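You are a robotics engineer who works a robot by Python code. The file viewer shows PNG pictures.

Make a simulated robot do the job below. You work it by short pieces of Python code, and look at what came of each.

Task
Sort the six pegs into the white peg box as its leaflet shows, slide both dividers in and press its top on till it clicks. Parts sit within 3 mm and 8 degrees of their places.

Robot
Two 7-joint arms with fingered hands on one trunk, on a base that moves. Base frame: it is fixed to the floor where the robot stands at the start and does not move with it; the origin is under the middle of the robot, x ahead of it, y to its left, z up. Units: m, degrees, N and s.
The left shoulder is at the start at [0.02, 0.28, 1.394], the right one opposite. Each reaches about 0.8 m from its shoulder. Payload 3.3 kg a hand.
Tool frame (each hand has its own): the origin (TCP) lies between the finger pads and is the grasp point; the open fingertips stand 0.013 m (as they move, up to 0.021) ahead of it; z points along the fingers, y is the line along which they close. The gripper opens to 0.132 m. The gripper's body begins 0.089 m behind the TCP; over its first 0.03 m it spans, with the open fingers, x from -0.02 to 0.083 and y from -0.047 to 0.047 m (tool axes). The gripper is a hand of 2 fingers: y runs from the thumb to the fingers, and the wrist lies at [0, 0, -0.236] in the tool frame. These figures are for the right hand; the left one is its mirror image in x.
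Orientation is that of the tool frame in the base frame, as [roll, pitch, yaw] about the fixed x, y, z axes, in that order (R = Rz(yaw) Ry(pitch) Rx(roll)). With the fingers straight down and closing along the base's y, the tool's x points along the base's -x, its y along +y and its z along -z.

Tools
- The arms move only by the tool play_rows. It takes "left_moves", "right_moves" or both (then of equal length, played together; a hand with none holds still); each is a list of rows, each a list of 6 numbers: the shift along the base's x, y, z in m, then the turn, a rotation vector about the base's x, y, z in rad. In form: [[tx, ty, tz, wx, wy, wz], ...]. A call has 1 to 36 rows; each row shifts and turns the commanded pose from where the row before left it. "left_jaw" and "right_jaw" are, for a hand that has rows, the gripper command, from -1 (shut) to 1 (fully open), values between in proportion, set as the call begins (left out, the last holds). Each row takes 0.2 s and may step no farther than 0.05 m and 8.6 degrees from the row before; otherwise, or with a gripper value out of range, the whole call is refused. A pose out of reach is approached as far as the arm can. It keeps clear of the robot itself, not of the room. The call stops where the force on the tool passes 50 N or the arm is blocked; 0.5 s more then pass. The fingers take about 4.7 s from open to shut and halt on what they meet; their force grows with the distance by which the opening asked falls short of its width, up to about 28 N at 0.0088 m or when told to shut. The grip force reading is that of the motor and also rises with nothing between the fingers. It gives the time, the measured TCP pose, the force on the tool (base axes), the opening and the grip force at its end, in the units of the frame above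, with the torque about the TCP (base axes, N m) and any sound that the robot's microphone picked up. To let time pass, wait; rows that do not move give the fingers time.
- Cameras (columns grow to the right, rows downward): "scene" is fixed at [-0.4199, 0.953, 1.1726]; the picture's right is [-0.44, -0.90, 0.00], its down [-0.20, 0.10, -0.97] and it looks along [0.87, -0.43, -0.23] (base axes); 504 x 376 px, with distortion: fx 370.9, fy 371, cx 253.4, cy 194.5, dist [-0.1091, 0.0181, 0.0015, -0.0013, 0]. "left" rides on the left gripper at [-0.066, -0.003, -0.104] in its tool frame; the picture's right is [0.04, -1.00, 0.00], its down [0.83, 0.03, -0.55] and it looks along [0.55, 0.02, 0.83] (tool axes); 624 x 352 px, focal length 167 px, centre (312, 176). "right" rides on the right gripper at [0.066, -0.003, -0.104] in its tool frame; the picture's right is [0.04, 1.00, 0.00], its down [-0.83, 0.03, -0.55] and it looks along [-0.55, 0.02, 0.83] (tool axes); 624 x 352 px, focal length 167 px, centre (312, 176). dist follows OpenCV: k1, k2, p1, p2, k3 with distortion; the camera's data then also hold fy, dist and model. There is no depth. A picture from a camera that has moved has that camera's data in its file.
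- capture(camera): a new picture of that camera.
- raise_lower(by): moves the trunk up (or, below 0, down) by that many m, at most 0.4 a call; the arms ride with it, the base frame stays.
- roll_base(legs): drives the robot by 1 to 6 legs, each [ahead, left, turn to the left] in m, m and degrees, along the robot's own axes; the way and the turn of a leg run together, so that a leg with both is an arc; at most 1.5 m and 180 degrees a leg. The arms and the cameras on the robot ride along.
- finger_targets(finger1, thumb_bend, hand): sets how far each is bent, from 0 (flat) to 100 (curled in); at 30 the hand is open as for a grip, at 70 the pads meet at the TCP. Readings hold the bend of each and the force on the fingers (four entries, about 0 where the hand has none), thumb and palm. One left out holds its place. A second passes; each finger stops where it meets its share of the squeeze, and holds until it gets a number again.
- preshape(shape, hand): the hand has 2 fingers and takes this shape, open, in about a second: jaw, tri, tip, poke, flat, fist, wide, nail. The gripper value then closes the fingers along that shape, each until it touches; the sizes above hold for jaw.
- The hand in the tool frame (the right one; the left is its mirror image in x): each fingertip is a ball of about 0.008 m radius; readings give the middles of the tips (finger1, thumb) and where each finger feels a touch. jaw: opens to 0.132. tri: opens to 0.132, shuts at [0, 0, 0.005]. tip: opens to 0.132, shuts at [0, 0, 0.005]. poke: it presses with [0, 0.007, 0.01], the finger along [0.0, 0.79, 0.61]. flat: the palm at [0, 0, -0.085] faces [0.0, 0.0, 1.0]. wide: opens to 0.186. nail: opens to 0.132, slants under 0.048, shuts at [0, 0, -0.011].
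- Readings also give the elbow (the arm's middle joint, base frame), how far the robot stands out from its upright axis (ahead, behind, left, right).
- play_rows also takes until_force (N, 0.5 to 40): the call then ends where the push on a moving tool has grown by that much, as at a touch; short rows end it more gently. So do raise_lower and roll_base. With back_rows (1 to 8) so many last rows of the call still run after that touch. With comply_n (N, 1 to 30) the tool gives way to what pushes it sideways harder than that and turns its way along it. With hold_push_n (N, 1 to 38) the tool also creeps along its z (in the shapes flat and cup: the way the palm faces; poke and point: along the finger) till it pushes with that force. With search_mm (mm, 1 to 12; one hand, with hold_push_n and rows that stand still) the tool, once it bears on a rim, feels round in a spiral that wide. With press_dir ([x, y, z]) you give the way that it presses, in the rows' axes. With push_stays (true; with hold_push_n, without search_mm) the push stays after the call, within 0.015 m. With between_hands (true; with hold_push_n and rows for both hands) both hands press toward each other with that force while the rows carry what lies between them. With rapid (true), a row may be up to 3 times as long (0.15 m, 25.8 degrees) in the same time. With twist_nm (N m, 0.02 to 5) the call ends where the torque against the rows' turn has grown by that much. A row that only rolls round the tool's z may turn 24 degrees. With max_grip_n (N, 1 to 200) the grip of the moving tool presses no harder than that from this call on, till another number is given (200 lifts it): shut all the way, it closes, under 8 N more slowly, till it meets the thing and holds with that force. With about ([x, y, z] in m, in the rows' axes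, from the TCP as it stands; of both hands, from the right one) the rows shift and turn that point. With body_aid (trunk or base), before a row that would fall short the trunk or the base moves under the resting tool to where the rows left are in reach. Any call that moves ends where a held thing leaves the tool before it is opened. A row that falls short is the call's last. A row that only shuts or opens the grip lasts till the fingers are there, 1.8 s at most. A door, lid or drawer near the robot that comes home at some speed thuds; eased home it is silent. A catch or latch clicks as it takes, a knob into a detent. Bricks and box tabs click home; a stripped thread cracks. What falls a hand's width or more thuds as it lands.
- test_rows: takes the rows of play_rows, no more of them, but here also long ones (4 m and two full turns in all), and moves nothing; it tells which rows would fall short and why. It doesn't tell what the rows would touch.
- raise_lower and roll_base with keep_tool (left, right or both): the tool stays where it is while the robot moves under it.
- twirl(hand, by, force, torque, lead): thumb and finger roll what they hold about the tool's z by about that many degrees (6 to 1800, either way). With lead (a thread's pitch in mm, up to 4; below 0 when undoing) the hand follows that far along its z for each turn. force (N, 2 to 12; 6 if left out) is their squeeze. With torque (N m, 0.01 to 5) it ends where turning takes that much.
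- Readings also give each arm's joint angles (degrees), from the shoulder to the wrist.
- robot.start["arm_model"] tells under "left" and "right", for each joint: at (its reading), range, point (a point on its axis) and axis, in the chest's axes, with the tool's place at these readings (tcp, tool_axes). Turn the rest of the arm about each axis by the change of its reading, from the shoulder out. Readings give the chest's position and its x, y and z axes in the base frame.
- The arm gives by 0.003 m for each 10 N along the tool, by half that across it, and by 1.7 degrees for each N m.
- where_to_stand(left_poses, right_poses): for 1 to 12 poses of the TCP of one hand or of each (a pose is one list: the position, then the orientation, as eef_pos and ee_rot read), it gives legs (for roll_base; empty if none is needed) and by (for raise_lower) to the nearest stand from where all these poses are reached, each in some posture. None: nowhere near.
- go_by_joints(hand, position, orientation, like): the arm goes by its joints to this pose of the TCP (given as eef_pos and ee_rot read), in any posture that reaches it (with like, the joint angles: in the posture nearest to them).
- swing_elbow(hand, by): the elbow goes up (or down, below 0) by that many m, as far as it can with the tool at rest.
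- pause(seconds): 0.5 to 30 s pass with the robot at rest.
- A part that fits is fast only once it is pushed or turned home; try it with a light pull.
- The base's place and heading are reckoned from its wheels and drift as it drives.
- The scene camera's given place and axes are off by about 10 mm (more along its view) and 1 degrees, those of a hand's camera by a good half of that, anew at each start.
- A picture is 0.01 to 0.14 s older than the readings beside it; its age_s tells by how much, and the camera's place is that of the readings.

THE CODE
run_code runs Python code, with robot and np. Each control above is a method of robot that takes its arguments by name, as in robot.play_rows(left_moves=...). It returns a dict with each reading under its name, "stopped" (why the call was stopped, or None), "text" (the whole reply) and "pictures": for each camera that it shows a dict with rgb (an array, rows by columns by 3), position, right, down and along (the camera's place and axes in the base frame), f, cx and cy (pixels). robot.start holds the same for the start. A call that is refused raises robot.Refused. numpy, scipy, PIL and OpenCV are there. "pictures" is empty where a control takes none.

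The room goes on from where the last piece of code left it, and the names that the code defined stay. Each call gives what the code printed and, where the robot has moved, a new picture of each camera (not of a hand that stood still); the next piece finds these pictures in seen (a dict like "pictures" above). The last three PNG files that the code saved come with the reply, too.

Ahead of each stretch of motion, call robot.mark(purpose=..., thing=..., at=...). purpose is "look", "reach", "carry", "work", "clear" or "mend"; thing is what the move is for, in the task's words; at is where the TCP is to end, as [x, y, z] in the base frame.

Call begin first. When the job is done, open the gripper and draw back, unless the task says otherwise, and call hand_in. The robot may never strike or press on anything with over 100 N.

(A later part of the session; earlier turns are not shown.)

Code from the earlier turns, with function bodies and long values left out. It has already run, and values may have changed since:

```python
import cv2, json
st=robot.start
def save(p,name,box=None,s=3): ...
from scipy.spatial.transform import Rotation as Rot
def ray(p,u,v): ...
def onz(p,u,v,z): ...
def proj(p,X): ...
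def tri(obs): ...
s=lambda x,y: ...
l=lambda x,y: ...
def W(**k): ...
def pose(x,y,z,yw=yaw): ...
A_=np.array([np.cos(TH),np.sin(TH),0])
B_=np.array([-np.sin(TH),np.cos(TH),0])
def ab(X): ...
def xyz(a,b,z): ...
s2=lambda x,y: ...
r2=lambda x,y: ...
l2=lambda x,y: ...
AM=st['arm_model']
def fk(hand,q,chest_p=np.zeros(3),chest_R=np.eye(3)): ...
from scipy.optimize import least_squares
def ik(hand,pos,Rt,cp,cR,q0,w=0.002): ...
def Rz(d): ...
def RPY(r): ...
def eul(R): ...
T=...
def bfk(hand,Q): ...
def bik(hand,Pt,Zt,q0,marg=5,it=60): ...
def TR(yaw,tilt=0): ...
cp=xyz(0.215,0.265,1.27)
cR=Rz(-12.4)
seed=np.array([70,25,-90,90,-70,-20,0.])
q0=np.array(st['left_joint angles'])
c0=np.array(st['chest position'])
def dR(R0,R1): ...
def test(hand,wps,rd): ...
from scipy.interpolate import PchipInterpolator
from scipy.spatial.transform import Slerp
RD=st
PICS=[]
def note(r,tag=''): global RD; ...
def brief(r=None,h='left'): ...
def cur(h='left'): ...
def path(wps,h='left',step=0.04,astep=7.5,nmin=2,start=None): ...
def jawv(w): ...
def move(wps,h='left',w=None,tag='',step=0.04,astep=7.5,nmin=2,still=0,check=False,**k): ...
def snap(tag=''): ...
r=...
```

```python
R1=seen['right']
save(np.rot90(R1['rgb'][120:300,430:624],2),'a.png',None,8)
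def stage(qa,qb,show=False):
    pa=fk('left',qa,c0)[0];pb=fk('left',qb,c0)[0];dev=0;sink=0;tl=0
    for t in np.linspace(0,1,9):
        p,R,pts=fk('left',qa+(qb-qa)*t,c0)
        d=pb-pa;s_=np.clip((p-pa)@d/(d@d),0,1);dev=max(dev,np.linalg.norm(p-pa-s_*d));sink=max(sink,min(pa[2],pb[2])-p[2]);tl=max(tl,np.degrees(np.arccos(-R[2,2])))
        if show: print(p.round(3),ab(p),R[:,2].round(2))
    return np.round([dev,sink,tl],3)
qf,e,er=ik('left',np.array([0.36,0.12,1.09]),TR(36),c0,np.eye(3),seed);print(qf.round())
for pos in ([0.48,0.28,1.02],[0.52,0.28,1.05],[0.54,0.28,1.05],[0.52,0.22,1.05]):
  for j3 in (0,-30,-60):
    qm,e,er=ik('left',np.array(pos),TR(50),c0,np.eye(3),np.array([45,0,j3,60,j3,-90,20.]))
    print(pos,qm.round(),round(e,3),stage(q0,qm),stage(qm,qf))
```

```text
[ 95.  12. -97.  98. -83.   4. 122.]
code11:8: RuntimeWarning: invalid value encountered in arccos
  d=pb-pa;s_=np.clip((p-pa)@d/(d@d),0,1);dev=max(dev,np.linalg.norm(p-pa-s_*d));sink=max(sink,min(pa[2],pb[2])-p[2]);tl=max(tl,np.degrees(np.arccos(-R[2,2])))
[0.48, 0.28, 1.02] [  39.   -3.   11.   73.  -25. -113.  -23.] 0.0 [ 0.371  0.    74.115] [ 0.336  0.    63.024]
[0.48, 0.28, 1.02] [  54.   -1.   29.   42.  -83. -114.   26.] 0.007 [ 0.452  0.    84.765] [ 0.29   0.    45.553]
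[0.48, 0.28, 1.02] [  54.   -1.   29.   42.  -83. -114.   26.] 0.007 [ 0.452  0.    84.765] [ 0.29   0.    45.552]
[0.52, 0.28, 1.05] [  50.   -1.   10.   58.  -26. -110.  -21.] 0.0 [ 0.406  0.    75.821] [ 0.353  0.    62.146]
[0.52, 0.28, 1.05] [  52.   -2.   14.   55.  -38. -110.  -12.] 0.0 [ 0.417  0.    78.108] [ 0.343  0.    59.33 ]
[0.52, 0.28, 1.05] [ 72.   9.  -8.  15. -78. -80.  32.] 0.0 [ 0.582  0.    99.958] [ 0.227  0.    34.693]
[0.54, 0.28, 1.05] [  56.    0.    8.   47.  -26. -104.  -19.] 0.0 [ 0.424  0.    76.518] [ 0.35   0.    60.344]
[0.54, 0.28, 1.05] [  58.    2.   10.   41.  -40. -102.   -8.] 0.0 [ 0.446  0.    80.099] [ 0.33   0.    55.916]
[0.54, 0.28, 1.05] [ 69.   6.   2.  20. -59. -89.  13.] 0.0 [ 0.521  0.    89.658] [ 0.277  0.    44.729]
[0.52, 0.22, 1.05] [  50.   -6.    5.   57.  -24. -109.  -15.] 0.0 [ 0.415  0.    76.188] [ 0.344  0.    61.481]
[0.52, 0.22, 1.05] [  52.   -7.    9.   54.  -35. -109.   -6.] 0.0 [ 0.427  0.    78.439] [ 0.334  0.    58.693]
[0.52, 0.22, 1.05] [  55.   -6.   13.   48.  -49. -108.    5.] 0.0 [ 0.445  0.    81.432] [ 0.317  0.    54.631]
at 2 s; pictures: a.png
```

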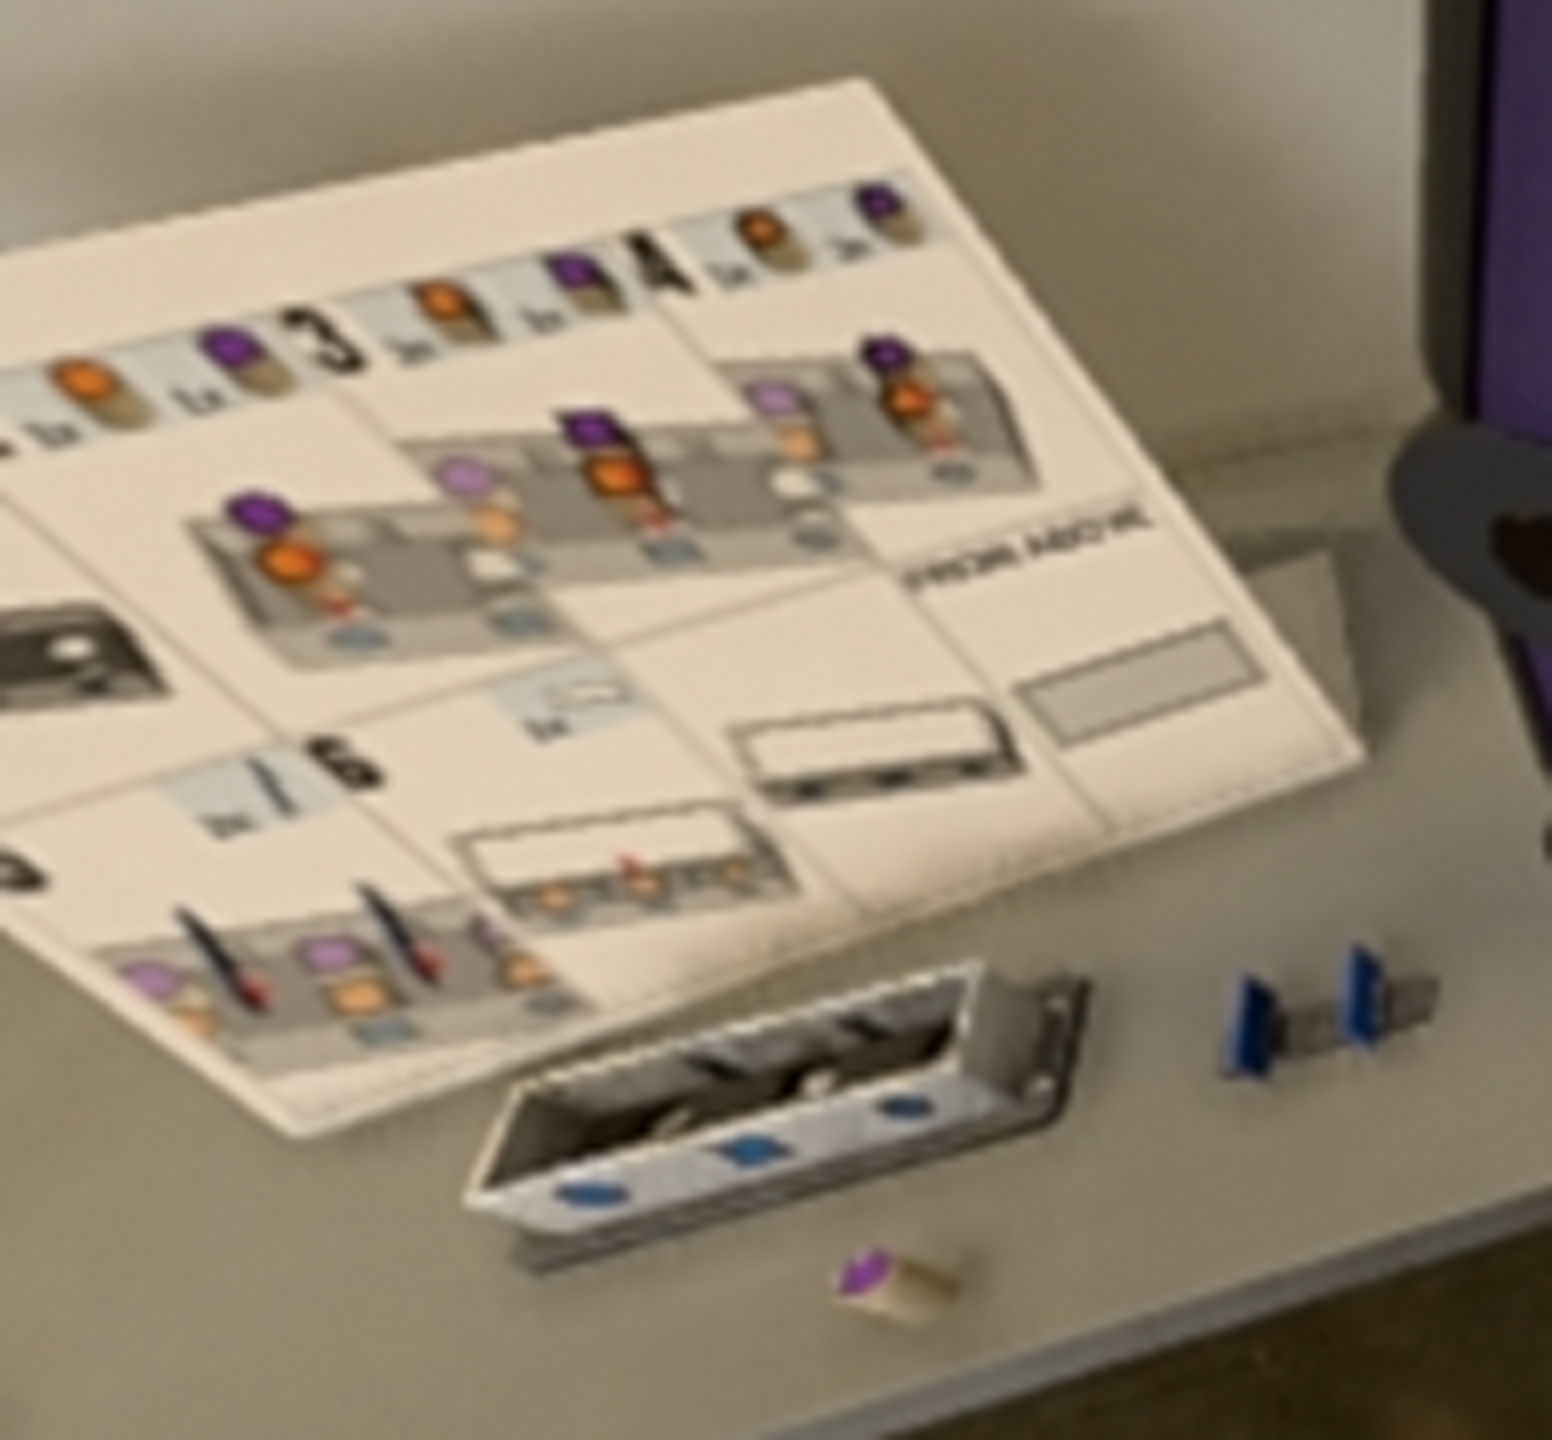

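```python
import warnings;warnings.filterwarnings('ignore')
for pos in ([0.50,0.28,0.95],[0.45,0.3,0.9],[0.53,0.3,0.98],[0.5,0.4,0.98]):
  for j3 in (30,0,-30):
    qm,e,er=ik('left',np.array(pos),TR(90),c0,np.eye(3),np.array([45,0,j3,40,j3,-80,0.]))
    qf,e2,er=ik('left',np.array([0.36,0.12,1.0]),TR(36),c0,np.eye(3),seed)
    print(pos,qm.round(),round(e,3),stage(q0,qm),stage(qm,qf))
print(test('left',[([0.51,0.33,0.96],TR(110))],RD)['text'])
print(test('left',[([0.51,0.33,0.96],TR(110)),([0.48,0.15,0.96],TR(70)),([0.36,0.12,1.0],TR(36))],RD)['text'])
print(test('left',[([0.545,0.35,0.98],TR(110)),([0.535,0.15,0.98],TR(70)),([0.36,0.12,1.0],TR(36))],RD)['text'])
print(test('left',[([0.5,0.3,1.0],RPY([0,-30,0])@TR(110)),([0.48,0.1,1.0],RPY([0,-30,0])@TR(70)),([0.36,0.12,1.0],TR(36))],RD)['text'])
print(test('left',[([0.5,0.3,1.05],RPY([0,-45,0])@TR(110)),([0.48,0.1,1.05],RPY([-20,-45,0])@TR(70)),([0.36,0.12,1.0],TR(36))],RD)['text'])
print(test('left',[([0.4,0.35,0.9],TR(110)),([0.4,0.15,0.9],TR(70)),([0.36,0.12,1.0],TR(36))],RD)['text'])
```

```text
[0.5, 0.28, 0.95] [ 41.  -1.  -3.  54.  16. -95. -13.] 0.0 [ 0.338  0.    62.071] [ 0.331  0.    55.026]
[0.5, 0.28, 0.95] [ 40.  -0.   0.  55.   0. -95.  -0.] 0.0 [ 0.359  0.    66.939] [ 0.309  0.    51.098]
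[0.5, 0.28, 0.95] [ 41.   1.   3.  54. -16. -95.  13.] 0.0 [ 0.382  0.    71.579] [ 0.288  0.    46.921]
[0.45, 0.3, 0.9] [ 28.   0.  -1.  65.  16. -93. -16.] 0.0 [ 0.304  0.    60.511] [ 0.303  0.    53.986]
[0.45, 0.3, 0.9] [ 28.   1.   3.  66.  -1. -93.  -2.] 0.0 [ 0.326  0.    65.495] [ 0.281  0.    50.004]
[0.45, 0.3, 0.9] [ 28.   2.   6.  64. -18. -93.  12.] 0.0 [ 0.349  0.    70.353] [ 0.259  0.    45.672]
[0.53, 0.3, 0.98] [ 50.   0.  -1.  43.  15. -93. -15.] 0.0 [ 0.361  0.    62.481] [ 0.338  0.    55.756]
[0.53, 0.3, 0.98] [ 49.   2.   2.  44.  -1. -94.  -1.] 0.0 [ 0.384  0.    67.567] [ 0.315  0.    51.599]
[0.53, 0.3, 0.98] [ 50.   3.   4.  42. -17. -93.  12.] 0.0 [ 0.41   0.    72.581] [ 0.29   0.    47.033]
[0.5, 0.4, 0.98] [ 44.   9.   8.  53.   9. -98. -22.] 0.0 [ 0.348  0.    62.849] [ 0.344  0.    55.12 ]
[0.5, 0.4, 0.98] [ 44.  10.  11.  53.  -6. -98. -10.] 0.0 [ 0.366  0.    66.957] [ 0.326  0.    51.69 ]
[0.5, 0.4, 0.98] [ 45.  11.  15.  51. -22. -97.   4.] 0.0 [ 0.388  0.    71.48 ] [ 0.305  0.    47.458]
every row is in reach
left fingertips at the last pose, as now bent (base frame): [[0.58, 0.355, 0.955], [0.439, 0.304, 0.955]]
left hand would fall short: row 3 (row 3: the arm can't take that pose from this posture; short by 0.126 m and 33.0 degrees; another posture of the arm reaches the last pose; with body_aid the robot looks for a place from which the rows are in reach)
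left fingertips at the last pose, as now bent (base frame): [[0.403, 0.06, 0.995], [0.316, 0.18, 0.995]]
left hand would fall short: row 1, 2, 3 (row 1: joint 3 at its end (1 is at the shoulder); short by 0.028 m and 8.0 degrees; another posture of the arm reaches the last pose; with body_aid the robot looks for a place from which the rows are in reach)
left fingertips at the last pose, as now bent (base frame): [[0.403, 0.06, 0.995], [0.316, 0.18, 0.995]]
left hand would fall short: row 1, 2, 3 (row 1: the arm would meet the robot's body; short by 0.05 m and 16.0 degrees; another posture of the arm reaches the last pose; with body_aid the robot looks for a place from which the rows are in reach)
left fingertips at the last pose, as now bent (base frame): [[0.403, 0.06, 0.995], [0.316, 0.18, 0.995]]
left hand would fall short: row 1, 2, 3 (row 1: the arm would meet the robot's body; short by 0.095 m and 37.0 degrees; another posture of the arm reaches the last pose; with body_aid the robot looks for a place from which the rows are in reach)
left fingertips at the last pose, as now bent (base frame): [[0.403, 0.06, 0.995], [0.316, 0.18, 0.995]]
left hand would fall short: row 2, 3 (row 2: the arm would meet the robot's body; short by 0.136 m and 27.0 degrees; another posture of the arm reaches the last pose; with body_aid the robot looks for a place from which the rows are in reach)
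left fingertips at the last pose, as now bent (base frame): [[0.403, 0.06, 0.995], [0.316, 0.18, 0.995]]
at 2 s; pictures: scene
```

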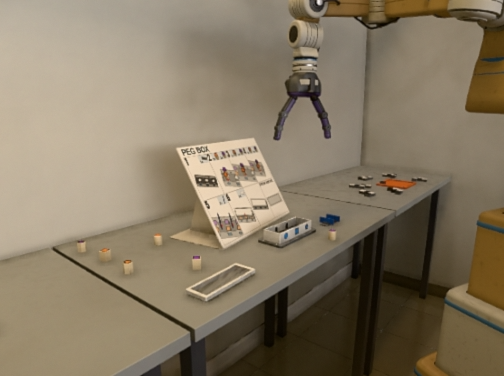

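```python
def ik3(pos,Rt,cp,cR,j3,q0):
    rg=np.array(AM['left']['range']);q0=np.clip(q0,rg[:,0]+.6,rg[:,1]-.6)
    def f(q):
        p,R,_=fk('left',q,cp,cR)
        return np.r_[(p-pos)*100,Rot.from_matrix(R@Rt.T).as_rotvec()*20,(q[2]-j3)*0.3]
    s_=least_squares(f,q0,bounds=(rg[:,0]+.5,rg[:,1]-.5),max_nfev=60)
    return s_.x,np.linalg.norm(f(s_.x))
for pos in ([0.39,0.305,0.87],[0.39,0.305,0.90],[0.39,0.305,0.93]):
    print(pos);sol={}
    for j3 in (90,60,45,30,15,0,-15,-30,-45,-60,-90):
        q,e=ik3(np.array(pos),TR(23.6),c0,np.eye(3),j3,np.array([35,-j3/3,j3,65,np.clip(j3*2,-60,60),-70,-60.]))
        sol[j3]=q;print(q.round(),round(e,2),fk('left',q,c0)[2][3].round(3))
    for a,b in ((60,-60),(60,-30),(45,-45),(30,-30),(15,-30),(0,-45),(0,-60)): print(a,b,stage(sol[a],sol[b]))
print(test('left',[([0.39,0.305,0.88],TR(23.6))],RD)['text'])
print(test('left',[([0.37,0.37,1.0],TR(-80)),([0.39,0.305,0.88],TR(23.6))],RD)['text'])
```

```text
[0.39, 0.305, 0.87]
[  62.    2.   90.    3.   71.   -2. -161.] 3.55 [0.276 0.319 1.258]
[  48.  -21.   59.   54.   75.  -36. -171.] 1.37 [0.238 0.196 1.218]
[  25.   -5.   40.   71.  -83. -105.  -19.] 3.79 [0.163 0.275 1.138]
[ 22.   0.  27.  70. -73. -97. -18.] 2.2 [0.154 0.294 1.134]
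[ 20.   3.  15.  71. -56. -92. -25.] 0.22 [0.144 0.304 1.13 ]
[ 15.   1.   0.  78.  16. -93. -82.] 0.0 [0.123 0.284 1.12 ]
[ 31.  19. -15.  59. -83. -66.  19.] 0.0 [0.188 0.367 1.171]
[ 36.  24. -30.  59. -82. -55.  28.] 0.0 [0.199 0.384 1.187]
[ 41.  27. -45.  61. -79. -44.  35.] 0.0 [0.21  0.397 1.205]
[ 47.  30. -60.  63. -75. -34.  42.] 0.0 [0.222 0.406 1.223]
[ 60.  32. -90.  67. -65. -17.  55.] 0.0 [0.246 0.413 1.263]
60 -60 [ 0.473  0.    70.947]
60 -30 [ 0.358  0.    53.366]
45 -45 [ 0.101  0.    12.254]
30 -30 [0.056 0.    7.591]
15 -30 [0.051 0.    7.799]
0 -45 [ 0.128  0.    22.417]
0 -60 [ 0.164  0.    27.964]
[0.39, 0.305, 0.9]
[  66.    2.   90.    3.   76.   -2. -161.] 4.29 [0.284 0.32  1.275]
[  52.  -21.   58.   51.   81.  -34. -171.] 2.63 [0.252 0.201 1.234]
[  27.   -8.   42.   74.  -83. -111.  -19.] 2.05 [0.172 0.259 1.145]
[  26.   -2.   30.   69.  -83. -104.   -9.] 0.29 [0.171 0.282 1.143]
[  17.   -2.   15.   83.  -34. -100.  -47.] 0.0 [0.13  0.28  1.123]
[  15.    2.    0.   85.   11. -100.  -78.] 0.0 [0.122 0.29  1.12 ]
[ 34.  18. -15.  56. -83. -67.  19.] 2.34 [0.199 0.365 1.179]
[ 36.  26. -31.  65. -83. -51.  32.] 1.94 [0.197 0.397 1.192]
[ 42.  31. -46.  68. -83. -41.  42.] 0.87 [0.21  0.411 1.214]
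[ 49.  32. -60.  69. -81. -33.  49.] 0.0 [0.225 0.416 1.236]
[ 63.  35. -90.  74. -69. -16.  60.] 0.0 [0.248 0.424 1.281]
60 -60 [ 0.506  0.    77.828]
60 -30 [ 0.385  0.    59.564]
45 -45 [ 0.124  0.    17.376]
30 -30 [0.062 0.    9.826]
15 -30 [ 0.086  0.    16.21 ]
0 -45 [ 0.141  0.    26.591]
0 -60 [ 0.176  0.    31.171]
[0.39, 0.305, 0.93]
[  69.    2.   90.    3.   81.   -2. -161.] 4.92 [0.291 0.32  1.292]
[  55.  -22.   59.   51.   83.  -29. -171.] 3.91 [0.258 0.194 1.247]
[  28.  -11.   43.   78.  -83. -114.  -21.] 0.92 [0.176 0.245 1.149]
[  23.   -8.   30.   83.  -62. -110.  -32.] 0.0 [0.156 0.254 1.136]
[  17.   -3.   15.   89.  -27. -106.  -54.] 0.0 [0.131 0.271 1.123]
[  15.    2.    0.   90.    9. -106.  -76.] 0.0 [0.125 0.293 1.121]
[ 47.  15. -14.  35. -83. -70.  13.] 4.49 [0.248 0.347 1.223]
[ 34.  34. -34.  78. -83. -44.  39.] 3.88 [0.18  0.429 1.199]
[ 42.  36. -48.  78. -83. -36.  47.] 2.51 [0.201 0.436 1.225]
[ 51.  36. -61.  77. -83. -29.  54.] 0.95 [0.223 0.433 1.249]
[ 67.  37. -90.  80. -73. -15.  64.] 0.0 [0.25  0.433 1.298]
60 -60 [ 0.551  0.    88.411]
60 -30 [ 0.442  0.    72.94 ]
45 -45 [ 0.151  0.    24.967]
30 -30 [ 0.112  0.    22.697]
15 -30 [ 0.118  0.    25.736]
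0 -45 [ 0.16   0.    33.321]
0 -60 [ 0.193  0.    36.57 ]
left hand would fall short: row 1 (row 1: the arm would meet the robot's body; short by 0.098 m and 57.0 degrees; another posture of the arm reaches the last pose; with body_aid the robot looks for a place from which the rows are in reach)
left fingertips at the last pose, as now bent (base frame): [[0.42, 0.237, 0.875], [0.36, 0.373, 0.875]]
every row is in reach
left fingertips at the last pose, as now bent (base frame): [[0.42, 0.237, 0.875], [0.36, 0.373, 0.875]]
at 2 s; pictures: scene
```

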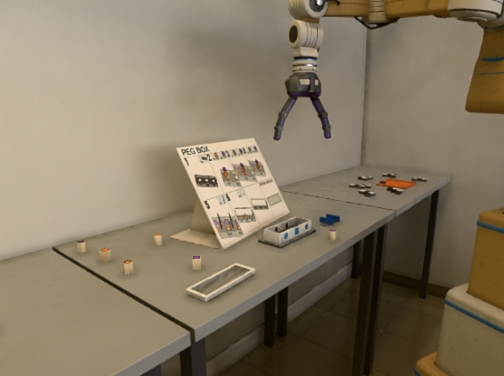

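```python
from scipy.optimize import minimize
rg=np.array(AM['left']['range'])
def plen(qa,qb):
    Q=qa+np.linspace(0,1,11)[:,None]*(qb-qa);p,R,pts,_=bfk('left',Q);p=p+c0
    d=p[-1]-p[0];s_=np.clip((p-p[0])@d/(d@d+1e-9),0,1);dev=np.linalg.norm(p-p[0]-s_[:,None]*d,axis=1).max()
    return np.linalg.norm(np.diff(p,axis=0),axis=1).sum(),dev,p[:,2].min(),min(p[0,2],p[-1,2])-p[:,2].min(),pts[:,3,1].min()
for tgt,j3 in (([0.40,0.25,0.93],-60),([0.38,0.15,0.96],-70),([0.36,0.12,1.05],-92)):
    qb,e=ik3(np.array(tgt),TR(36),c0,np.eye(3),j3,np.array([55,20,j3,75,-78,-30,70.]))
    def cost(qa):
        a=plen(q0,qa);b=plen(qa,qb)
        return a[0]+b[0]+3*max(a[1],b[1])+20*max(0,0.92-min(a[2],b[2]))+20*max(0,a[3]-0.03)+20*max(0,b[3]-0.03)+20*max(0,0.235-a[4])
    o=minimize(cost,np.array([35,-5,15,70,30,-80,-80.]),method='Powell',bounds=[(a+8,b-8) for a,b in rg])
    qa=o.x;p,R,_=fk('left',qa,c0)
    print(tgt,qb.round(),round(e,2),'via',qa.round(),p.round(3),eul(R).round(),stage(q0,qa),stage(qa,qb))
```

```text
[0.4, 0.25, 0.93] [ 53.  28. -62.  72. -83. -32.  69.] 1.47 via [ 28.  21.  15.  70.  30. -80. -33.] [0.455 0.614 1.   ] [158. -17. 112.] [ 0.244  0.    59.142] [ 0.244  0.    46.723]
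[0.38, 0.15, 0.96] [ 60.  19. -74.  80. -83. -26.  90.] 2.65 via [  42.  -10.   18.   72.   33.  -89. -164.] [0.569 0.265 1.04 ] [179. -28. -30.] [ 0.263  0.    55.849] [ 0.262  0.    59.67 ]
[0.36, 0.12, 1.05] [ 86.  14. -94.  96. -83.  -4. 118.] 0.9 via [ 93.  -8.  12.  43.  18. -81. 164.] [0.706 0.231 1.47 ] [-125.  -12.  -95.] [ 0.29   0.    82.634] [ 0.288  0.    93.191]
at 2 s; pictures: none, as the robot has not moved
```

```python
tgt=np.array([0.34,0.11,1.10])
qf,e=ik3(tgt,TR(36),c0,np.eye(3),-108,np.array([100,10,-108,100,-70,5,120.]));print(qf.round(),e)
def cost(x):
    qa,qb=x[:7],x[7:]
    ss=[plen(q0,qa),plen(qa,qb),plen(qb,qf)]
    return sum(a[0]+20*max(0,a[1]-0.12)+20*max(0,0.97-a[2])+20*max(0,a[3]-0.02) for a in ss)+20*max(0,0.24-ss[0][4])
x0=np.array([35,-3,20,85,65,-95,-120, 35,12,-15,85,-65,-80,20.])
o=minimize(cost,x0,method='SLSQP',bounds=[(a+8,b-8) for a,b in rg]*2,options=dict(maxiter=300,eps=0.05,ftol=1e-9))
qa,qb=o.x[:7],o.x[7:]
print(qa.round(),qb.round(),o.fun)
for a,b in ((q0,qa),(qa,qb),(qb,qf)): print(stage(a,b,True))
```

```text
[ 105.   10. -108.  105.  -71.   11.  131.] 5.6358213388941614e-14
[  33.   -4.   50.   94.   76. -107. -120.] [  23.   23.  -43.  110.  -76. -107.   20.] 0.973417303643388
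[0.351 0.441 1.111] [0.498 0.264 1.111] [ 0.01  0.   -1.  ]
[0.373 0.482 1.091] [0.535 0.293 1.091] [ 0.13  0.11 -0.98]
[0.393 0.519 1.08 ] [0.568 0.318 1.08 ] [ 0.26  0.21 -0.94]
[0.414 0.544 1.075] [0.597 0.333 1.075] [ 0.38  0.27 -0.88]
[0.433 0.554 1.071] [0.619 0.334 1.071] [ 0.5   0.28 -0.82]
[0.45  0.547 1.066] [0.631 0.321 1.066] [ 0.61  0.23 -0.76]
[0.46  0.523 1.057] [0.631 0.295 1.057] [ 0.68  0.12 -0.72]
[0.46  0.484 1.043] [0.616 0.26  1.043] [ 0.72 -0.04 -0.69]
[0.446 0.435 1.025] [0.583 0.22  1.025] [ 0.7  -0.24 -0.67]
[ 0.12  0.   47.75]
[0.446 0.435 1.025] [0.583 0.22  1.025] [ 0.7  -0.24 -0.67]
[0.464 0.436 1.053] [0.6   0.213 1.053] [ 0.6  -0.23 -0.76]
[0.479 0.425 1.075] [0.609 0.198 1.075] [ 0.5  -0.15 -0.85]
[0.489 0.406 1.088] [0.611 0.176 1.088] [ 0.42 -0.01 -0.91]
[0.493 0.38  1.092] [0.604 0.151 1.092] [ 0.38  0.16 -0.91]
[0.489 0.35  1.085] [0.589 0.125 1.085] [ 0.4   0.32 -0.86]
[0.476 0.32  1.068] [0.565 0.102 1.068] [ 0.47  0.43 -0.77]
[0.453 0.292 1.043] [0.532 0.086 1.043] [ 0.58  0.45 -0.68]
[0.419 0.27  1.011] [0.492 0.08  1.011] [ 0.68  0.39 -0.62]
[ 0.089  0.    51.383]
[0.419 0.27  1.011] [0.492 0.08  1.011] [ 0.68  0.39 -0.62]
[0.444 0.186 1.024] [ 0.482 -0.008  1.024] [ 0.72  0.14 -0.68]
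[0.449 0.112 1.04 ] [ 0.456 -0.077  1.04 ] [ 0.69 -0.09 -0.72]
[0.436 0.057 1.053] [ 0.422 -0.122  1.053] [ 0.6  -0.26 -0.76]
[0.414 0.025 1.062] [ 0.389 -0.142  1.062] [ 0.48 -0.34 -0.81]
[0.389 0.018 1.066] [ 0.363 -0.139  1.066] [ 0.34 -0.35 -0.87]
[0.367 0.033 1.07 ] [ 0.35  -0.117  1.07 ] [ 0.21 -0.28 -0.94]
[0.352 0.066 1.08 ] [ 0.349 -0.08   1.08 ] [ 0.1  -0.15 -0.98]
[0.34 0.11 1.1 ] [ 0.356 -0.035  1.1  ] [ 0. -0. -1.]
[ 0.119  0.    51.383]
at 2 s; pictures: none, as the robot has not moved
```

```python
cRm=np.array(RD['chest axes']).T
robot.mark(purpose='reach',thing='purple round peg',at=[0.34,0.11,1.10])
for i,q in enumerate((qa,qb,qf)):
    p,R,_=fk('left',q,c0,cRm)
    if i==2: p,R=tgt,TR(36)
    try:
        r=note(robot.go_by_joints(hand='left',position=p.tolist(),orientation=eul(R).tolist(),like=q.tolist()));brief()
    except robot.Refused as e:
        print('refused',i,e);break
    save(snap('stage%d'%i)['pic'],'s%d.png'%i,None,2)
    if r['stopped'] or np.abs(np.array(r['left_joint angles'])-q).max()>50: break
```

```text
t 5.5 stopped None | pos [0.4442, 0.4352, 1.0249] rot [134.4, 15.3, 85.2] F [-0.3, 0.5, -0.6] w 0.1319 gf 0.1 q [33.0, -5.5, 52.6, 96.9, 69.3, -106.6, -115.4] chest z 1.393
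t 8.5 stopped None | pos [0.4169, 0.269, 1.0092] rot [-143.5, -39.2, -19.0] F [-0.6, -0.2, 0.3] w 0.1319 gf 0.1 q [22.8, 24.0, -44.7, 111.0, -72.4, -107.4, 18.1] chest z 1.3927
t 11.4 stopped None | pos [0.3395, 0.1095, 1.1004] rot [-179.8, 0.2, 36.2] F [0.4, -0.3, -0.6] w 0.1319 gf 0.0 q [104.1, 10.1, -105.3, 105.7, -74.1, 9.9, 131.3] chest z 1.3931
at 11 s; pictures: scene, left, s0.png, s1.png, s2.png
```

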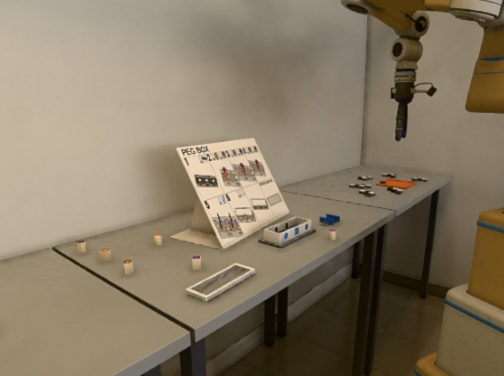

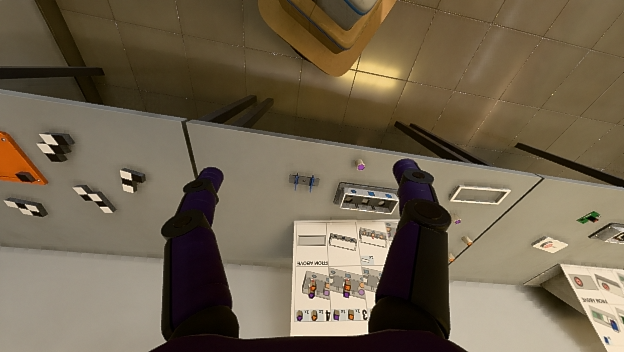

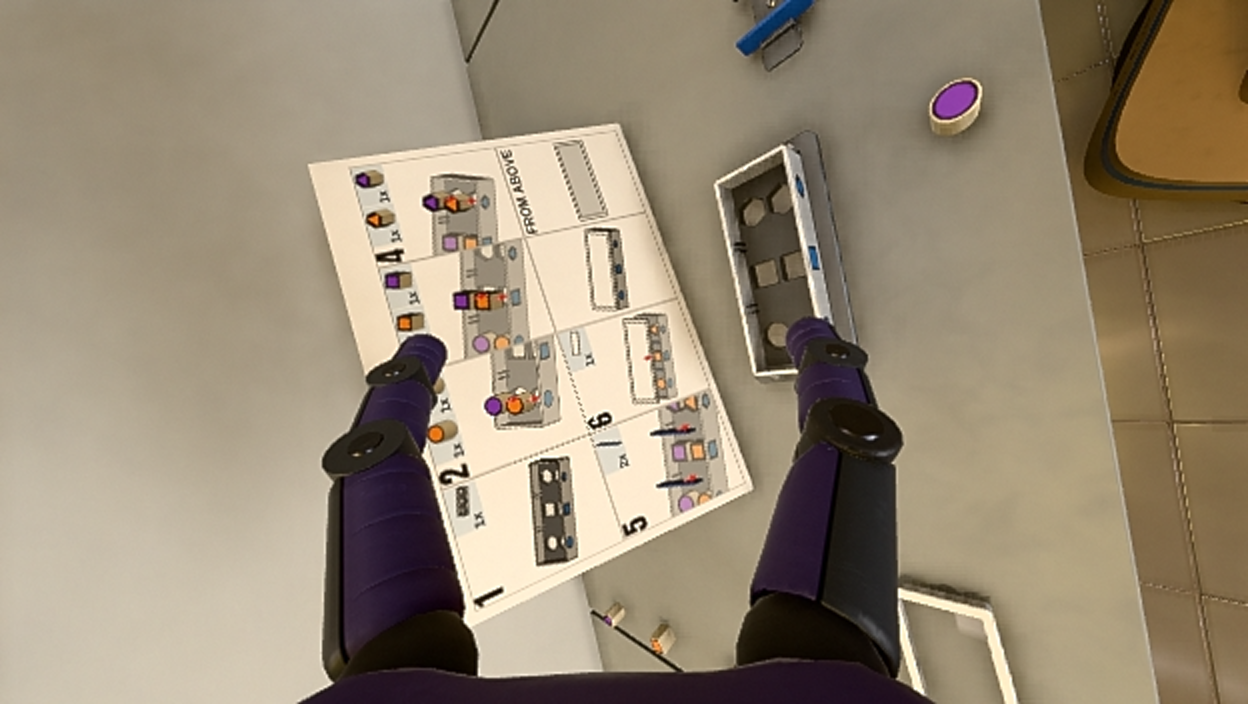

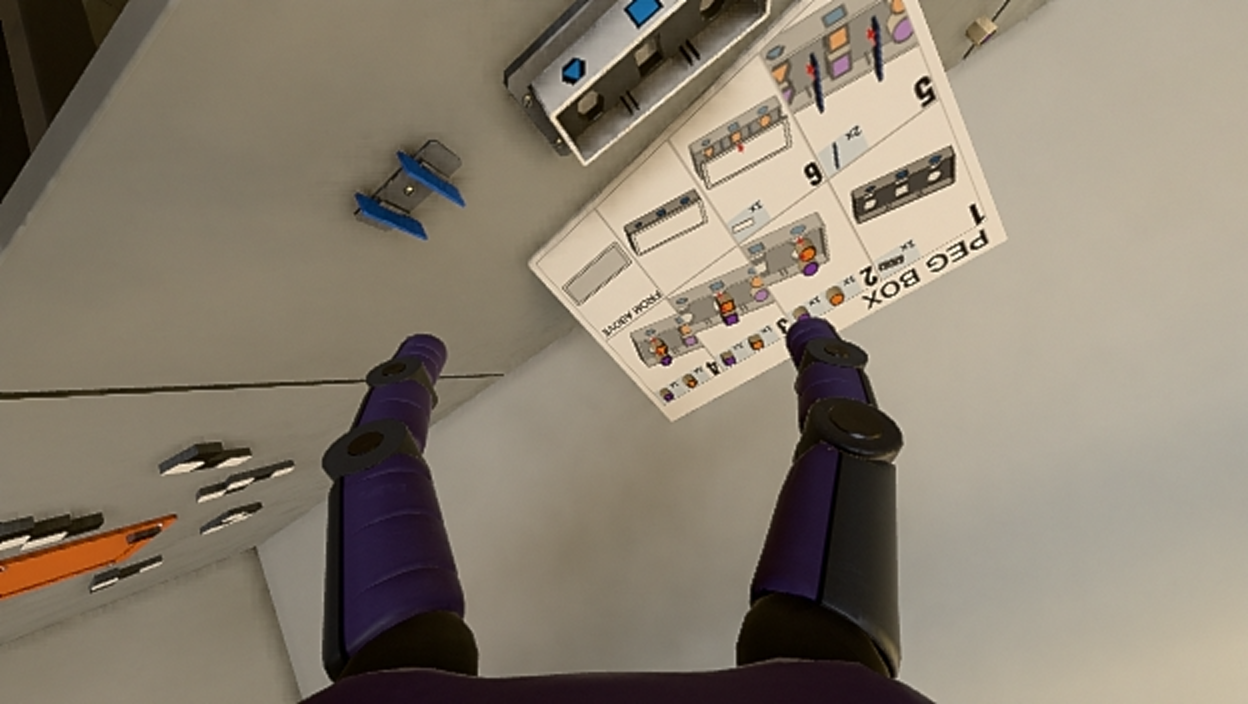

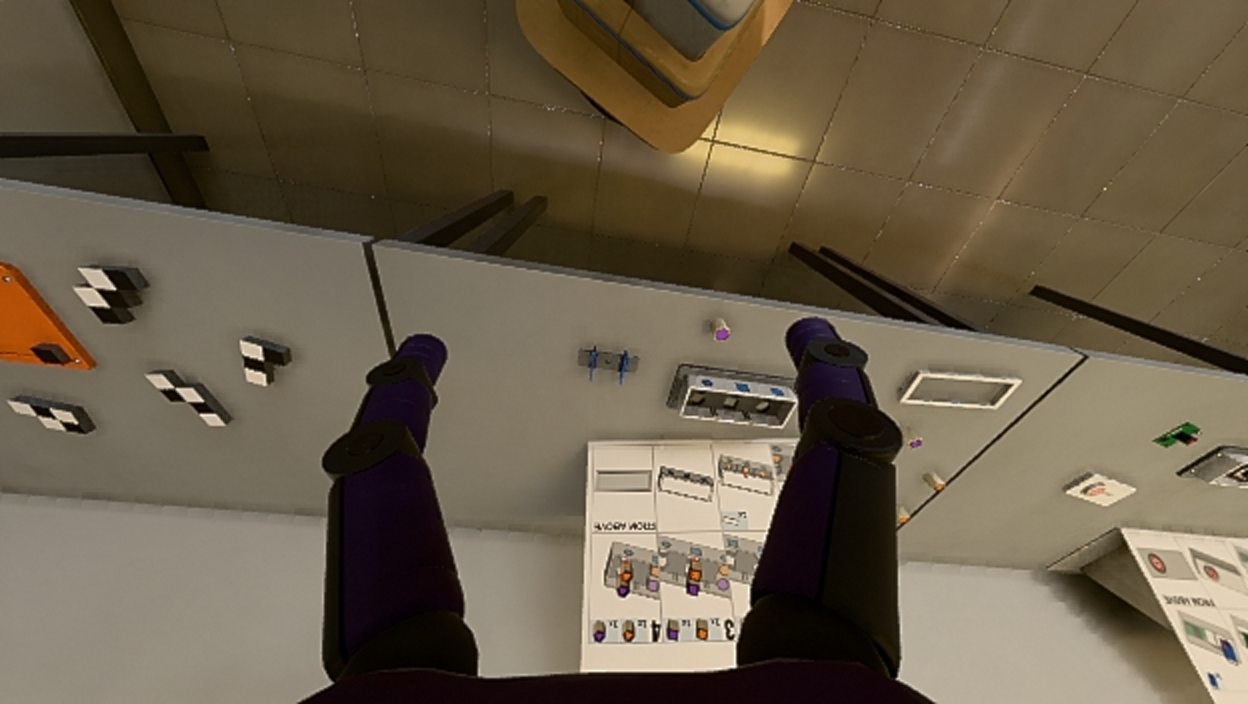

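```python
def leg_to(x,y,h):
    x0,y0,h0=RD['robot x, y, heading'];d=Rz(-h0)[:2,:2]@np.array([x-x0,y-y0]);th=np.radians(h-h0)
    V=np.eye(2) if abs(th)<1e-4 else np.array([[np.sin(th),-(1-np.cos(th))],[1-np.cos(th),np.sin(th)]])/th
    return np.linalg.solve(V,d).tolist()+[h-h0]
b1=xyz(0.215,0.265,0);lg=leg_to(b1[0],b1[1],-12.4);print(b1,lg)
robot.mark(purpose='reach',thing='purple round peg',at=xyz(0.555,0.154,0.99).tolist())
r=note(robot.roll_base(legs=[lg]));brief();print(r['robot x, y, heading'])
save(snap('stand1 high')['pic'],'s0.png',None,2)
if not r['stopped']:
    r=note(robot.raise_lower(by=-0.11));brief()
    save(snap('stand1 low')['pic'],'s1.png',None,2)
```

```text
[0.09092549 0.32891117 0.        ] [0.053846099167314775, 0.3358306386614599, -12.4]
t 13.8 stopped None | pos [0.4457, 0.364, 1.1] rot [-179.8, -0.1, 24.0] F [1.5, 0.1, 0.0] w 0.1319 gf 0.1 q [104.1, 10.1, -105.2, 105.8, -74.1, 9.9, 131.4] chest z 1.3931
[0.0899, 0.3303, -12.0]
t 15.7 stopped None | pos [0.4445, 0.3648, 0.9907] rot [-179.8, 0.0, 24.0] F [0.8, 0.3, -0.9] w 0.1319 gf 0.1 q [97.6, 11.1, -95.9, 104.5, -83.9, 5.6, 129.5] chest z 1.2832
at 16 s; pictures: scene, right, left, s0.png, s1.png
```

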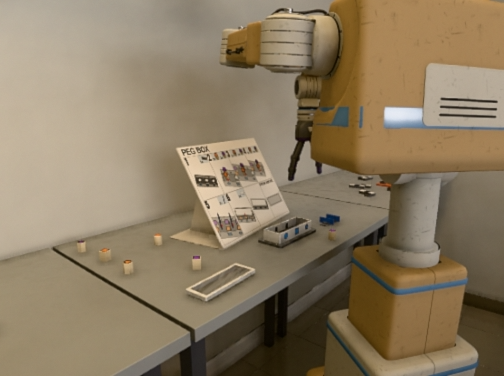

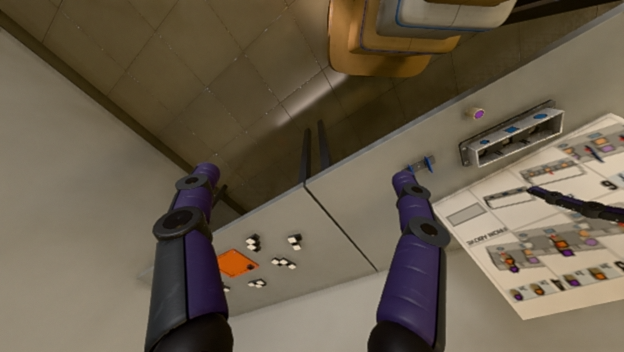

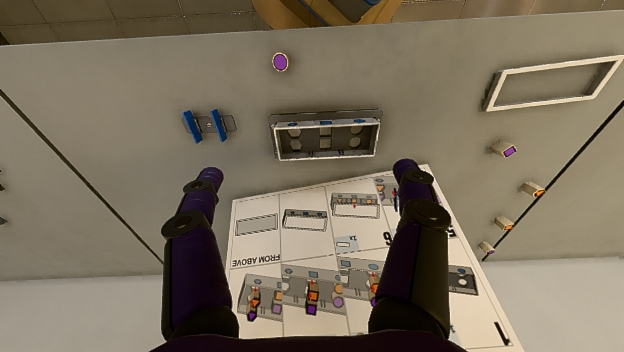

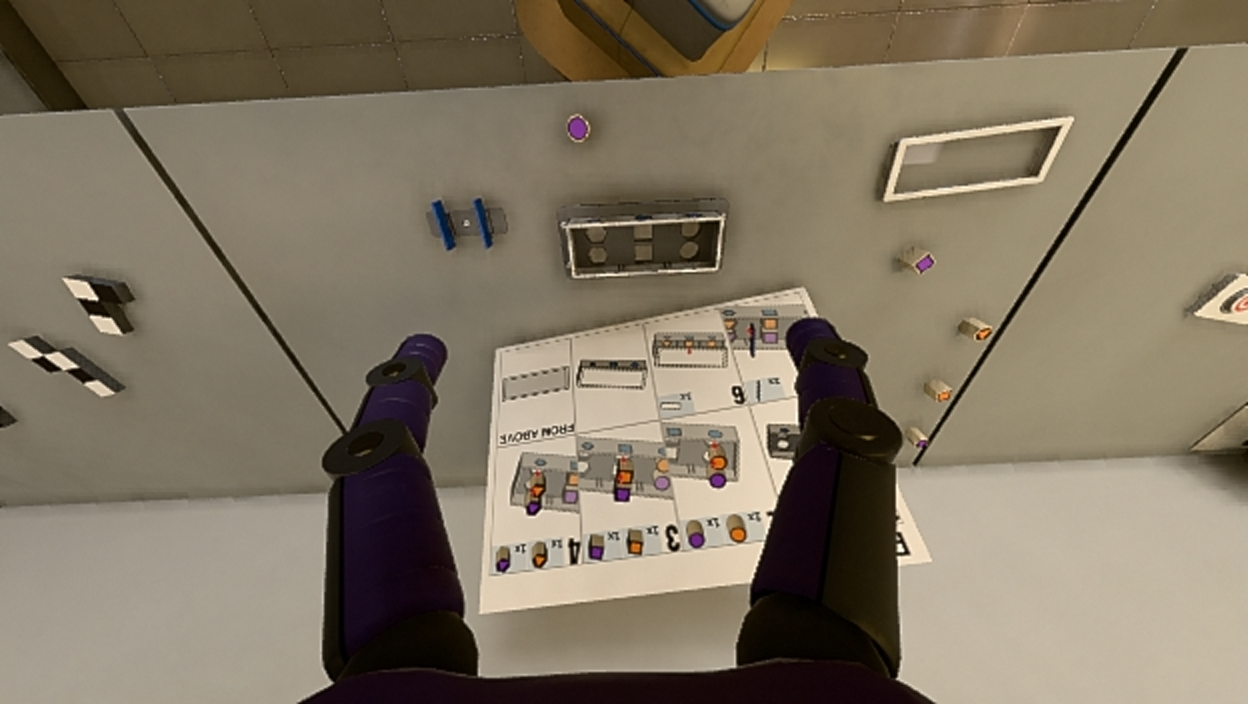

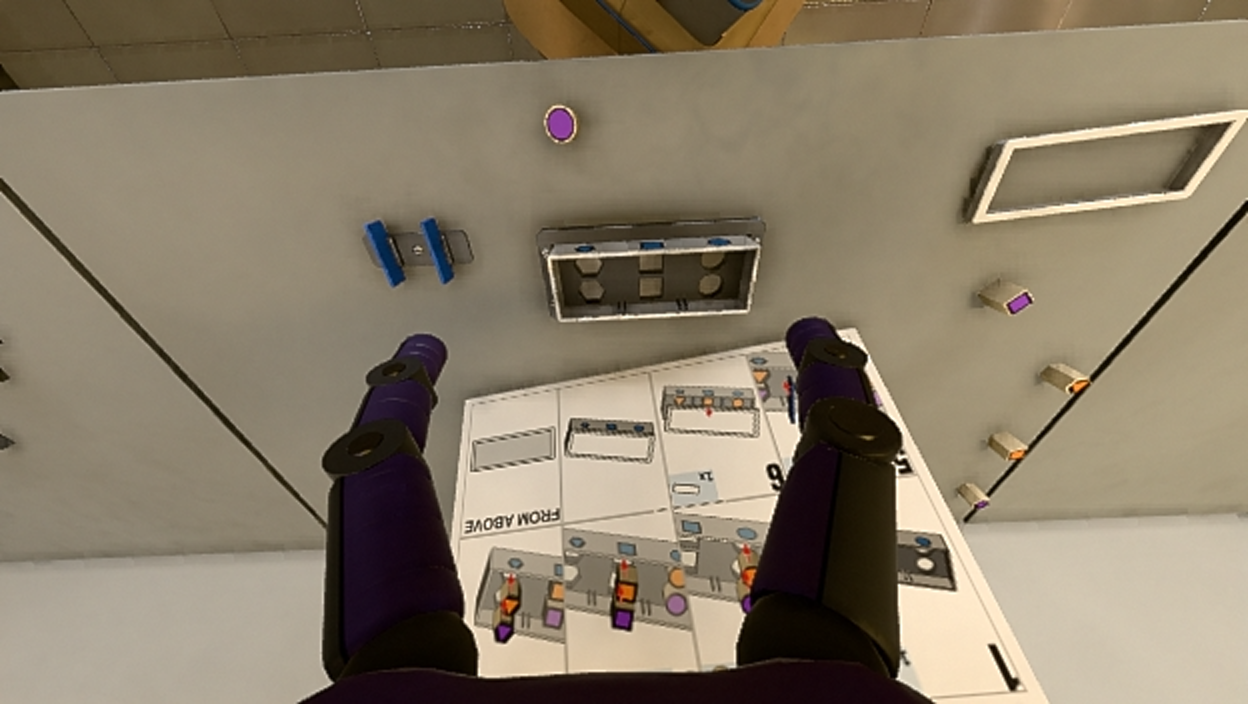

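```python
print([ (i,p['tag']) for i,p in enumerate(PICS)])
for i,p in enumerate(PICS): p['stand']=0 if i<4 else 1
M={'leafTR':{1:(308,164),2:(671,421),4:(479,613)},
'leafBR':{1:(620,124),2:(528,264),3:(588,441),4:(497,350),5:(466,400)},
'leafBL':{1:(753,489),4:(805,287),5:(855,328),0:(432,116)},
'leafTL':{2:(1008,238),4:(932,561)},
'p round':{0:(750.7,166.7),1:(956,100),3:(722.5,335),4:(577.5,128),5:(561,124)},
'BR':{1:(713,184),2:(584,166),3:(680,416),4:(571,279),5:(557,322)},
'FR':{1:(787,146),2:(549,118),4:(565,223),5:(547,255)},
'FL':{4:(726,217),5:(761,245),0:(585,155)},
'BL':{1:(754,378),3:(783,428),4:(720,271),5:(750,312),0:(554,91)},
'screw':{2:(409,189),3:(608,360),4:(466,223),5:(418,250)},
'p sq':{0:(355.3,210.7),3:(916,442),4:(924.5,263),5:(1020,303)},
'o hex':{0:(182.7,170.7),3:(938,487),4:(984,333),5:(1079,385)},
'o sq':{0:(45.3,40),1:(656,646),4:(943,396),5:(1017,454)},
'p hex':{1:(608,622),4:(924,445),5:(982,504)}}
OBS={k:{i:np.array(v)/2-0.5 for i,v in o.items()} for k,o in M.items()}
HE=np.zeros(6);SO={0:np.zeros(3),1:np.zeros(3)};DP={}
def cam(i,he=None,so=None,dp=None):
    e=PICS[i];p=e['pic'];he=HE if he is None else he;so=SO if so is None else so;dp=DP if dp is None else dp
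    C=np.stack([p['right'],p['down'],p['along']],1);U,_,Vt=np.linalg.svd(C);C=U@Vt
    o=np.array(p['position'])+C@he[:3];C=C@Rot.from_rotvec(he[3:6]).as_matrix()
    i=i%len(PICS)
    if i in dp: o=o+dp[i][:3];C=Rot.from_rotvec(dp[i][3:]).as_matrix()@C
    d=so[e.get('stand',STAND)];Q=Rz(np.degrees(d[2]));c=np.array([0.46,0.4,0])
    o=Q@(o-c)+c+[d[0],d[1],0];C=Q@C
    return dict(position=o,right=C[:,0],down=C[:,1],along=C[:,2],f=p['f'],cx=311.5,cy=175.5,rgb=p['rgb'])
STAND=1
def BA(OBS,sig=0.5,sp=0.0003,sr=0.001,verbose=True):
    global HE,SO,DP,PT
    keys=list(OBS);views=sorted({i for o in OBS.values() for i in o})
    X0=np.array([tri([(cam(i),*uv) for i,uv in OBS[k].items()])[0] for k in keys])
    idx={i:[j for j,k in enumerate(keys) if i in OBS[k]] for i in views};uv={i:np.array([OBS[keys[j]][i] for j in idx[i]]) for i in views}
    nv=len(views)
    def un(x): return x[:6],{0:x[6:9],1:np.zeros(3)},{i:x[9+6*n:15+6*n] for n,i in enumerate(views)},x[9+6*nv:].reshape(-1,3)
    def f(x):
        he,so,dp,X=un(x);res=[(proj(cam(i,he,so,dp),X[idx[i]])-uv[i]).ravel()/sig for i in views]
        res+=[he[:3]/0.005,he[3:]/0.01,so[0]/[0.02,0.02,0.03]]+[dp[i]/([sp]*3+[sr]*3) for i in views]
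        return np.concatenate(res)
    o=least_squares(f,np.r_[HE,SO[0],np.zeros(6*nv),X0.ravel()],x_scale=0.001,loss='soft_l1',f_scale=2.0)
    HE,SO,dp,X=un(o.x);PT=dict(zip(keys,X));sd=np.sqrt(np.diag(np.linalg.inv(o.jac.T@o.jac)))
    print('HE',(HE*1000).round(2),'sd',(sd[:6]*1000).round(2),'SO',(SO[0]*1000).round(2))
    for i in views: print(i,len(idx[i]),'rms',np.sqrt(np.mean((proj(cam(i,dp=dp),X[idx[i]])-uv[i])**2)).round(2),(dp[i]*1000).round(2))
    return dp
dp=BA(OBS)
def ab4(X): return (np.array([X@A_,X@B_,X[2]])*1000).round(1)
for k in M: print(k,PT[k].round(4),ab4(PT[k]))
```

```text
[(0, 'start'), (1, 'stage0'), (2, 'stage1'), (3, 'stage2'), (4, 'stand1 high'), (5, 'stand1 low')]
HE [ 1.44 -3.47 -0.64  6.7  12.61  2.51] sd [0.92 0.85 0.83 1.83 1.62 2.12] SO [-0.59 -2.5   3.04]
0 7 rms 0.33 [-0.06  0.02  0.07  0.02  0.27  0.18]
1 9 rms 0.34 [ 0.07 -0.07 -0.1  -0.33 -0.23 -0.39]
2 6 rms 0.26 [-0.05  0.05 -0.04  0.03  0.31  0.12]
3 7 rms 0.36 [ 0.04  0.    0.05  0.27 -0.25  0.01]
4 14 rms 0.39 [-0.    0.14 -0.04  0.65  0.03  0.5 ]
5 12 rms 0.23 [ 0.01 -0.13  0.06 -0.39 -0.1  -0.5 ]
leafTR [0.8047 0.3555 1.0639] [ 879.7    3.6 1063.9]
leafBR [0.6808 0.2719 0.8026] [732.8 -23.4 802.6]
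leafBL [0.4424 0.6172 0.8064] [652.5 388.5 806.4]
leafTL [0.5675 0.7061 1.0632] [ 802.7  419.8 1063.2]
p round [0.3888 0.3023 0.8282] [477.3 121.4 828.2]
BR [0.5284 0.3411 0.8337] [620.8 101.  833.7]
FR [0.4738 0.3172 0.8349] [561.2 101.  834.9]
FL [0.4054 0.4687 0.8345] [559.2 267.2 834.5]
BL [0.4558 0.4908 0.8392] [614.1 267.2 839.2]
screw [0.5231 0.2094 0.7993] [563.2 -17.5 799.3]
p sq [0.3631 0.7172 0.826 ] [619.8 511.8 826. ]
o hex [0.4051 0.8718 0.8249] [720.2 636.7 824.9]
o sq [0.5027 0.9087 0.8287] [824.5 631.4 828.7]
p hex [0.6009 0.9918 0.8166] [947.7 668.3 816.6]
at 16 s; pictures: none, as the robot has not moved
```

```python
def gray(p): return cv2.cvtColor(np.ascontiguousarray(p['rgb']),cv2.COLOR_RGB2GRAY).astype(np.float32)
def rect(c,O,U,V,nu,nv,img=None):
    uu,vv=np.meshgrid(np.arange(nu),np.arange(nv));X=O+uu.reshape(-1,1)*U+vv.reshape(-1,1)*V
    q=proj(c,X).astype(np.float32);q[((X-c['position'])@c['along'])<0.01]=-10
    return cv2.remap(np.ascontiguousarray(c['rgb']) if img is None else img,q[:,0].reshape(nv,nu),q[:,1].reshape(nv,nu),cv2.INTER_CUBIC)
def leafmatch(views,OBS):
    Pl=np.array([PT[k] for k in PT if k.startswith('leaf') or k.startswith('L_')]);m=Pl.mean(0);n=np.linalg.svd(Pl-m)[2][2]
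    pr=lambda X:X-((X-m)@n)*n
    O=pr(PT['leafTL']);U=pr(PT['leafTR'])-O;U/=np.linalg.norm(U);V=np.cross(n,U);V*=np.sign(-V[2]);U=U*0.001;V=V*0.001
    I={i:cv2.GaussianBlur(rect(cam(i),O,U,V,430,310,gray(PICS[i]['pic'])),(0,0),1.8) for i in views}
    out={k:v for k,v in OBS.items() if not k.startswith('L_')};h=17;sr=5
    for y in range(26,285,22):
        for x in range(26,405,22):
            best=None
            for ref in views:
                Tm=I[ref][y-h:y+h+1,x-h:x+h+1]
                if Tm.std()<8 or (Tm<25).mean()>0.02: continue
                gy,gx=np.gradient(Tm);ev=np.linalg.eigvalsh([[np.mean(gx*gx),np.mean(gx*gy)],[np.mean(gx*gy),np.mean(gy*gy)]])
                if ev[0]<6: continue
                ob={}
                for i in views:
                    c=cv2.matchTemplate(I[i][y-h-sr:y+h+sr+1,x-h-sr:x+h+sr+1],Tm,cv2.TM_CCOEFF_NORMED)
                    _,mx,_,(a,b)=cv2.minMaxLoc(c)
                    if mx<0.93 or min(a,b)<1 or max(a,b)>2*sr-1: continue
                    g=np.array([c[b,a+1]-c[b,a-1],c[b+1,a]-c[b-1,a]])/2;hxy=(c[b+1,a+1]+c[b-1,a-1]-c[b+1,a-1]-c[b-1,a+1])/4
                    H=np.array([[c[b,a+1]+c[b,a-1]-2*mx,hxy],[hxy,c[b+1,a]+c[b-1,a]-2*mx]]);d=-np.linalg.solve(H,g)
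                    if np.abs(d).max()>1: continue
                    ob[i]=proj(cam(i),O+(x+a-sr+d[0])*U+(y+b-sr+d[1])*V)[0]
                if len(ob)>=3 and (best is None or len(ob)>len(best)): best=ob
            if best: out['L_%d_%d'%(x,y)]=best
    return out,I
OBS,I=leafmatch(range(6),OBS);print(len(OBS))
dp=BA(OBS,sig=0.35)
for k in M: print(k,PT[k].round(4),ab4(PT[k]))
save(PICS[5]['pic'],'a.png',(262,100,392,170),12)
save(PICS[1]['pic'],'b.png',(340,0,510,200),7)
save(PICS[2]['pic'],'c.png',(170,0,400,125),7)
```

```text
156
HE [ 2.13 -2.59 -0.52  9.58 10.95  3.64] sd [0.46 0.44 0.57 0.95 0.9  1.43] SO [-0.4  -1.99  3.37]
0 11 rms 0.29 [-0.04  0.05  0.1   0.1   0.28 -0.1 ]
1 146 rms 0.11 [-0.04 -0.07 -0.07 -0.35 -0.14 -0.46]
2 145 rms 0.09 [ 0.05  0.05 -0.05 -0.22  0.4   0.22]
3 105 rms 0.12 [ 0.03 -0.03 -0.06  0.21  0.68  0.08]
4 149 rms 0.14 [ 0.1   0.3  -0.01  0.93 -0.71  1.07]
5 101 rms 0.2 [-0.1  -0.3   0.09 -0.6  -0.4  -1.07]
leafTR [0.8038 0.3557 1.064 ] [ 878.9    4.1 1064. ]
leafBR [0.6803 0.2719 0.8026] [732.2 -23.2 802.6]
leafBL [0.4431 0.6186 0.8048] [653.7 389.4 804.8]
leafTL [0.5674 0.7053 1.0633] [ 802.3  419.1 1063.3]
p round [0.3886 0.3027 0.8273] [477.3 121.8 827.3]
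BR [0.5281 0.3416 0.8338] [620.7 101.6 833.8]
FR [0.4732 0.3176 0.836 ] [560.8 101.6 836. ]
FL [0.4057 0.4691 0.8342] [559.6 267.4 834.2]
BL [0.4563 0.4916 0.8377] [615.  267.8 837.7]
screw [0.5223 0.2099 0.8002] [562.7 -16.8 800.2]
p sq [0.3636 0.7192 0.8243] [621.2 513.5 824.3]
o hex [0.4062 0.8765 0.8216] [723.1 640.5 821.6]
o sq [0.5051 0.9145 0.825 ] [829.  635.8 825. ]
p hex [0.6036 0.9959 0.8136] [951.8 670.9 813.6]
at 16 s; pictures: a.png, b.png, c.png
```

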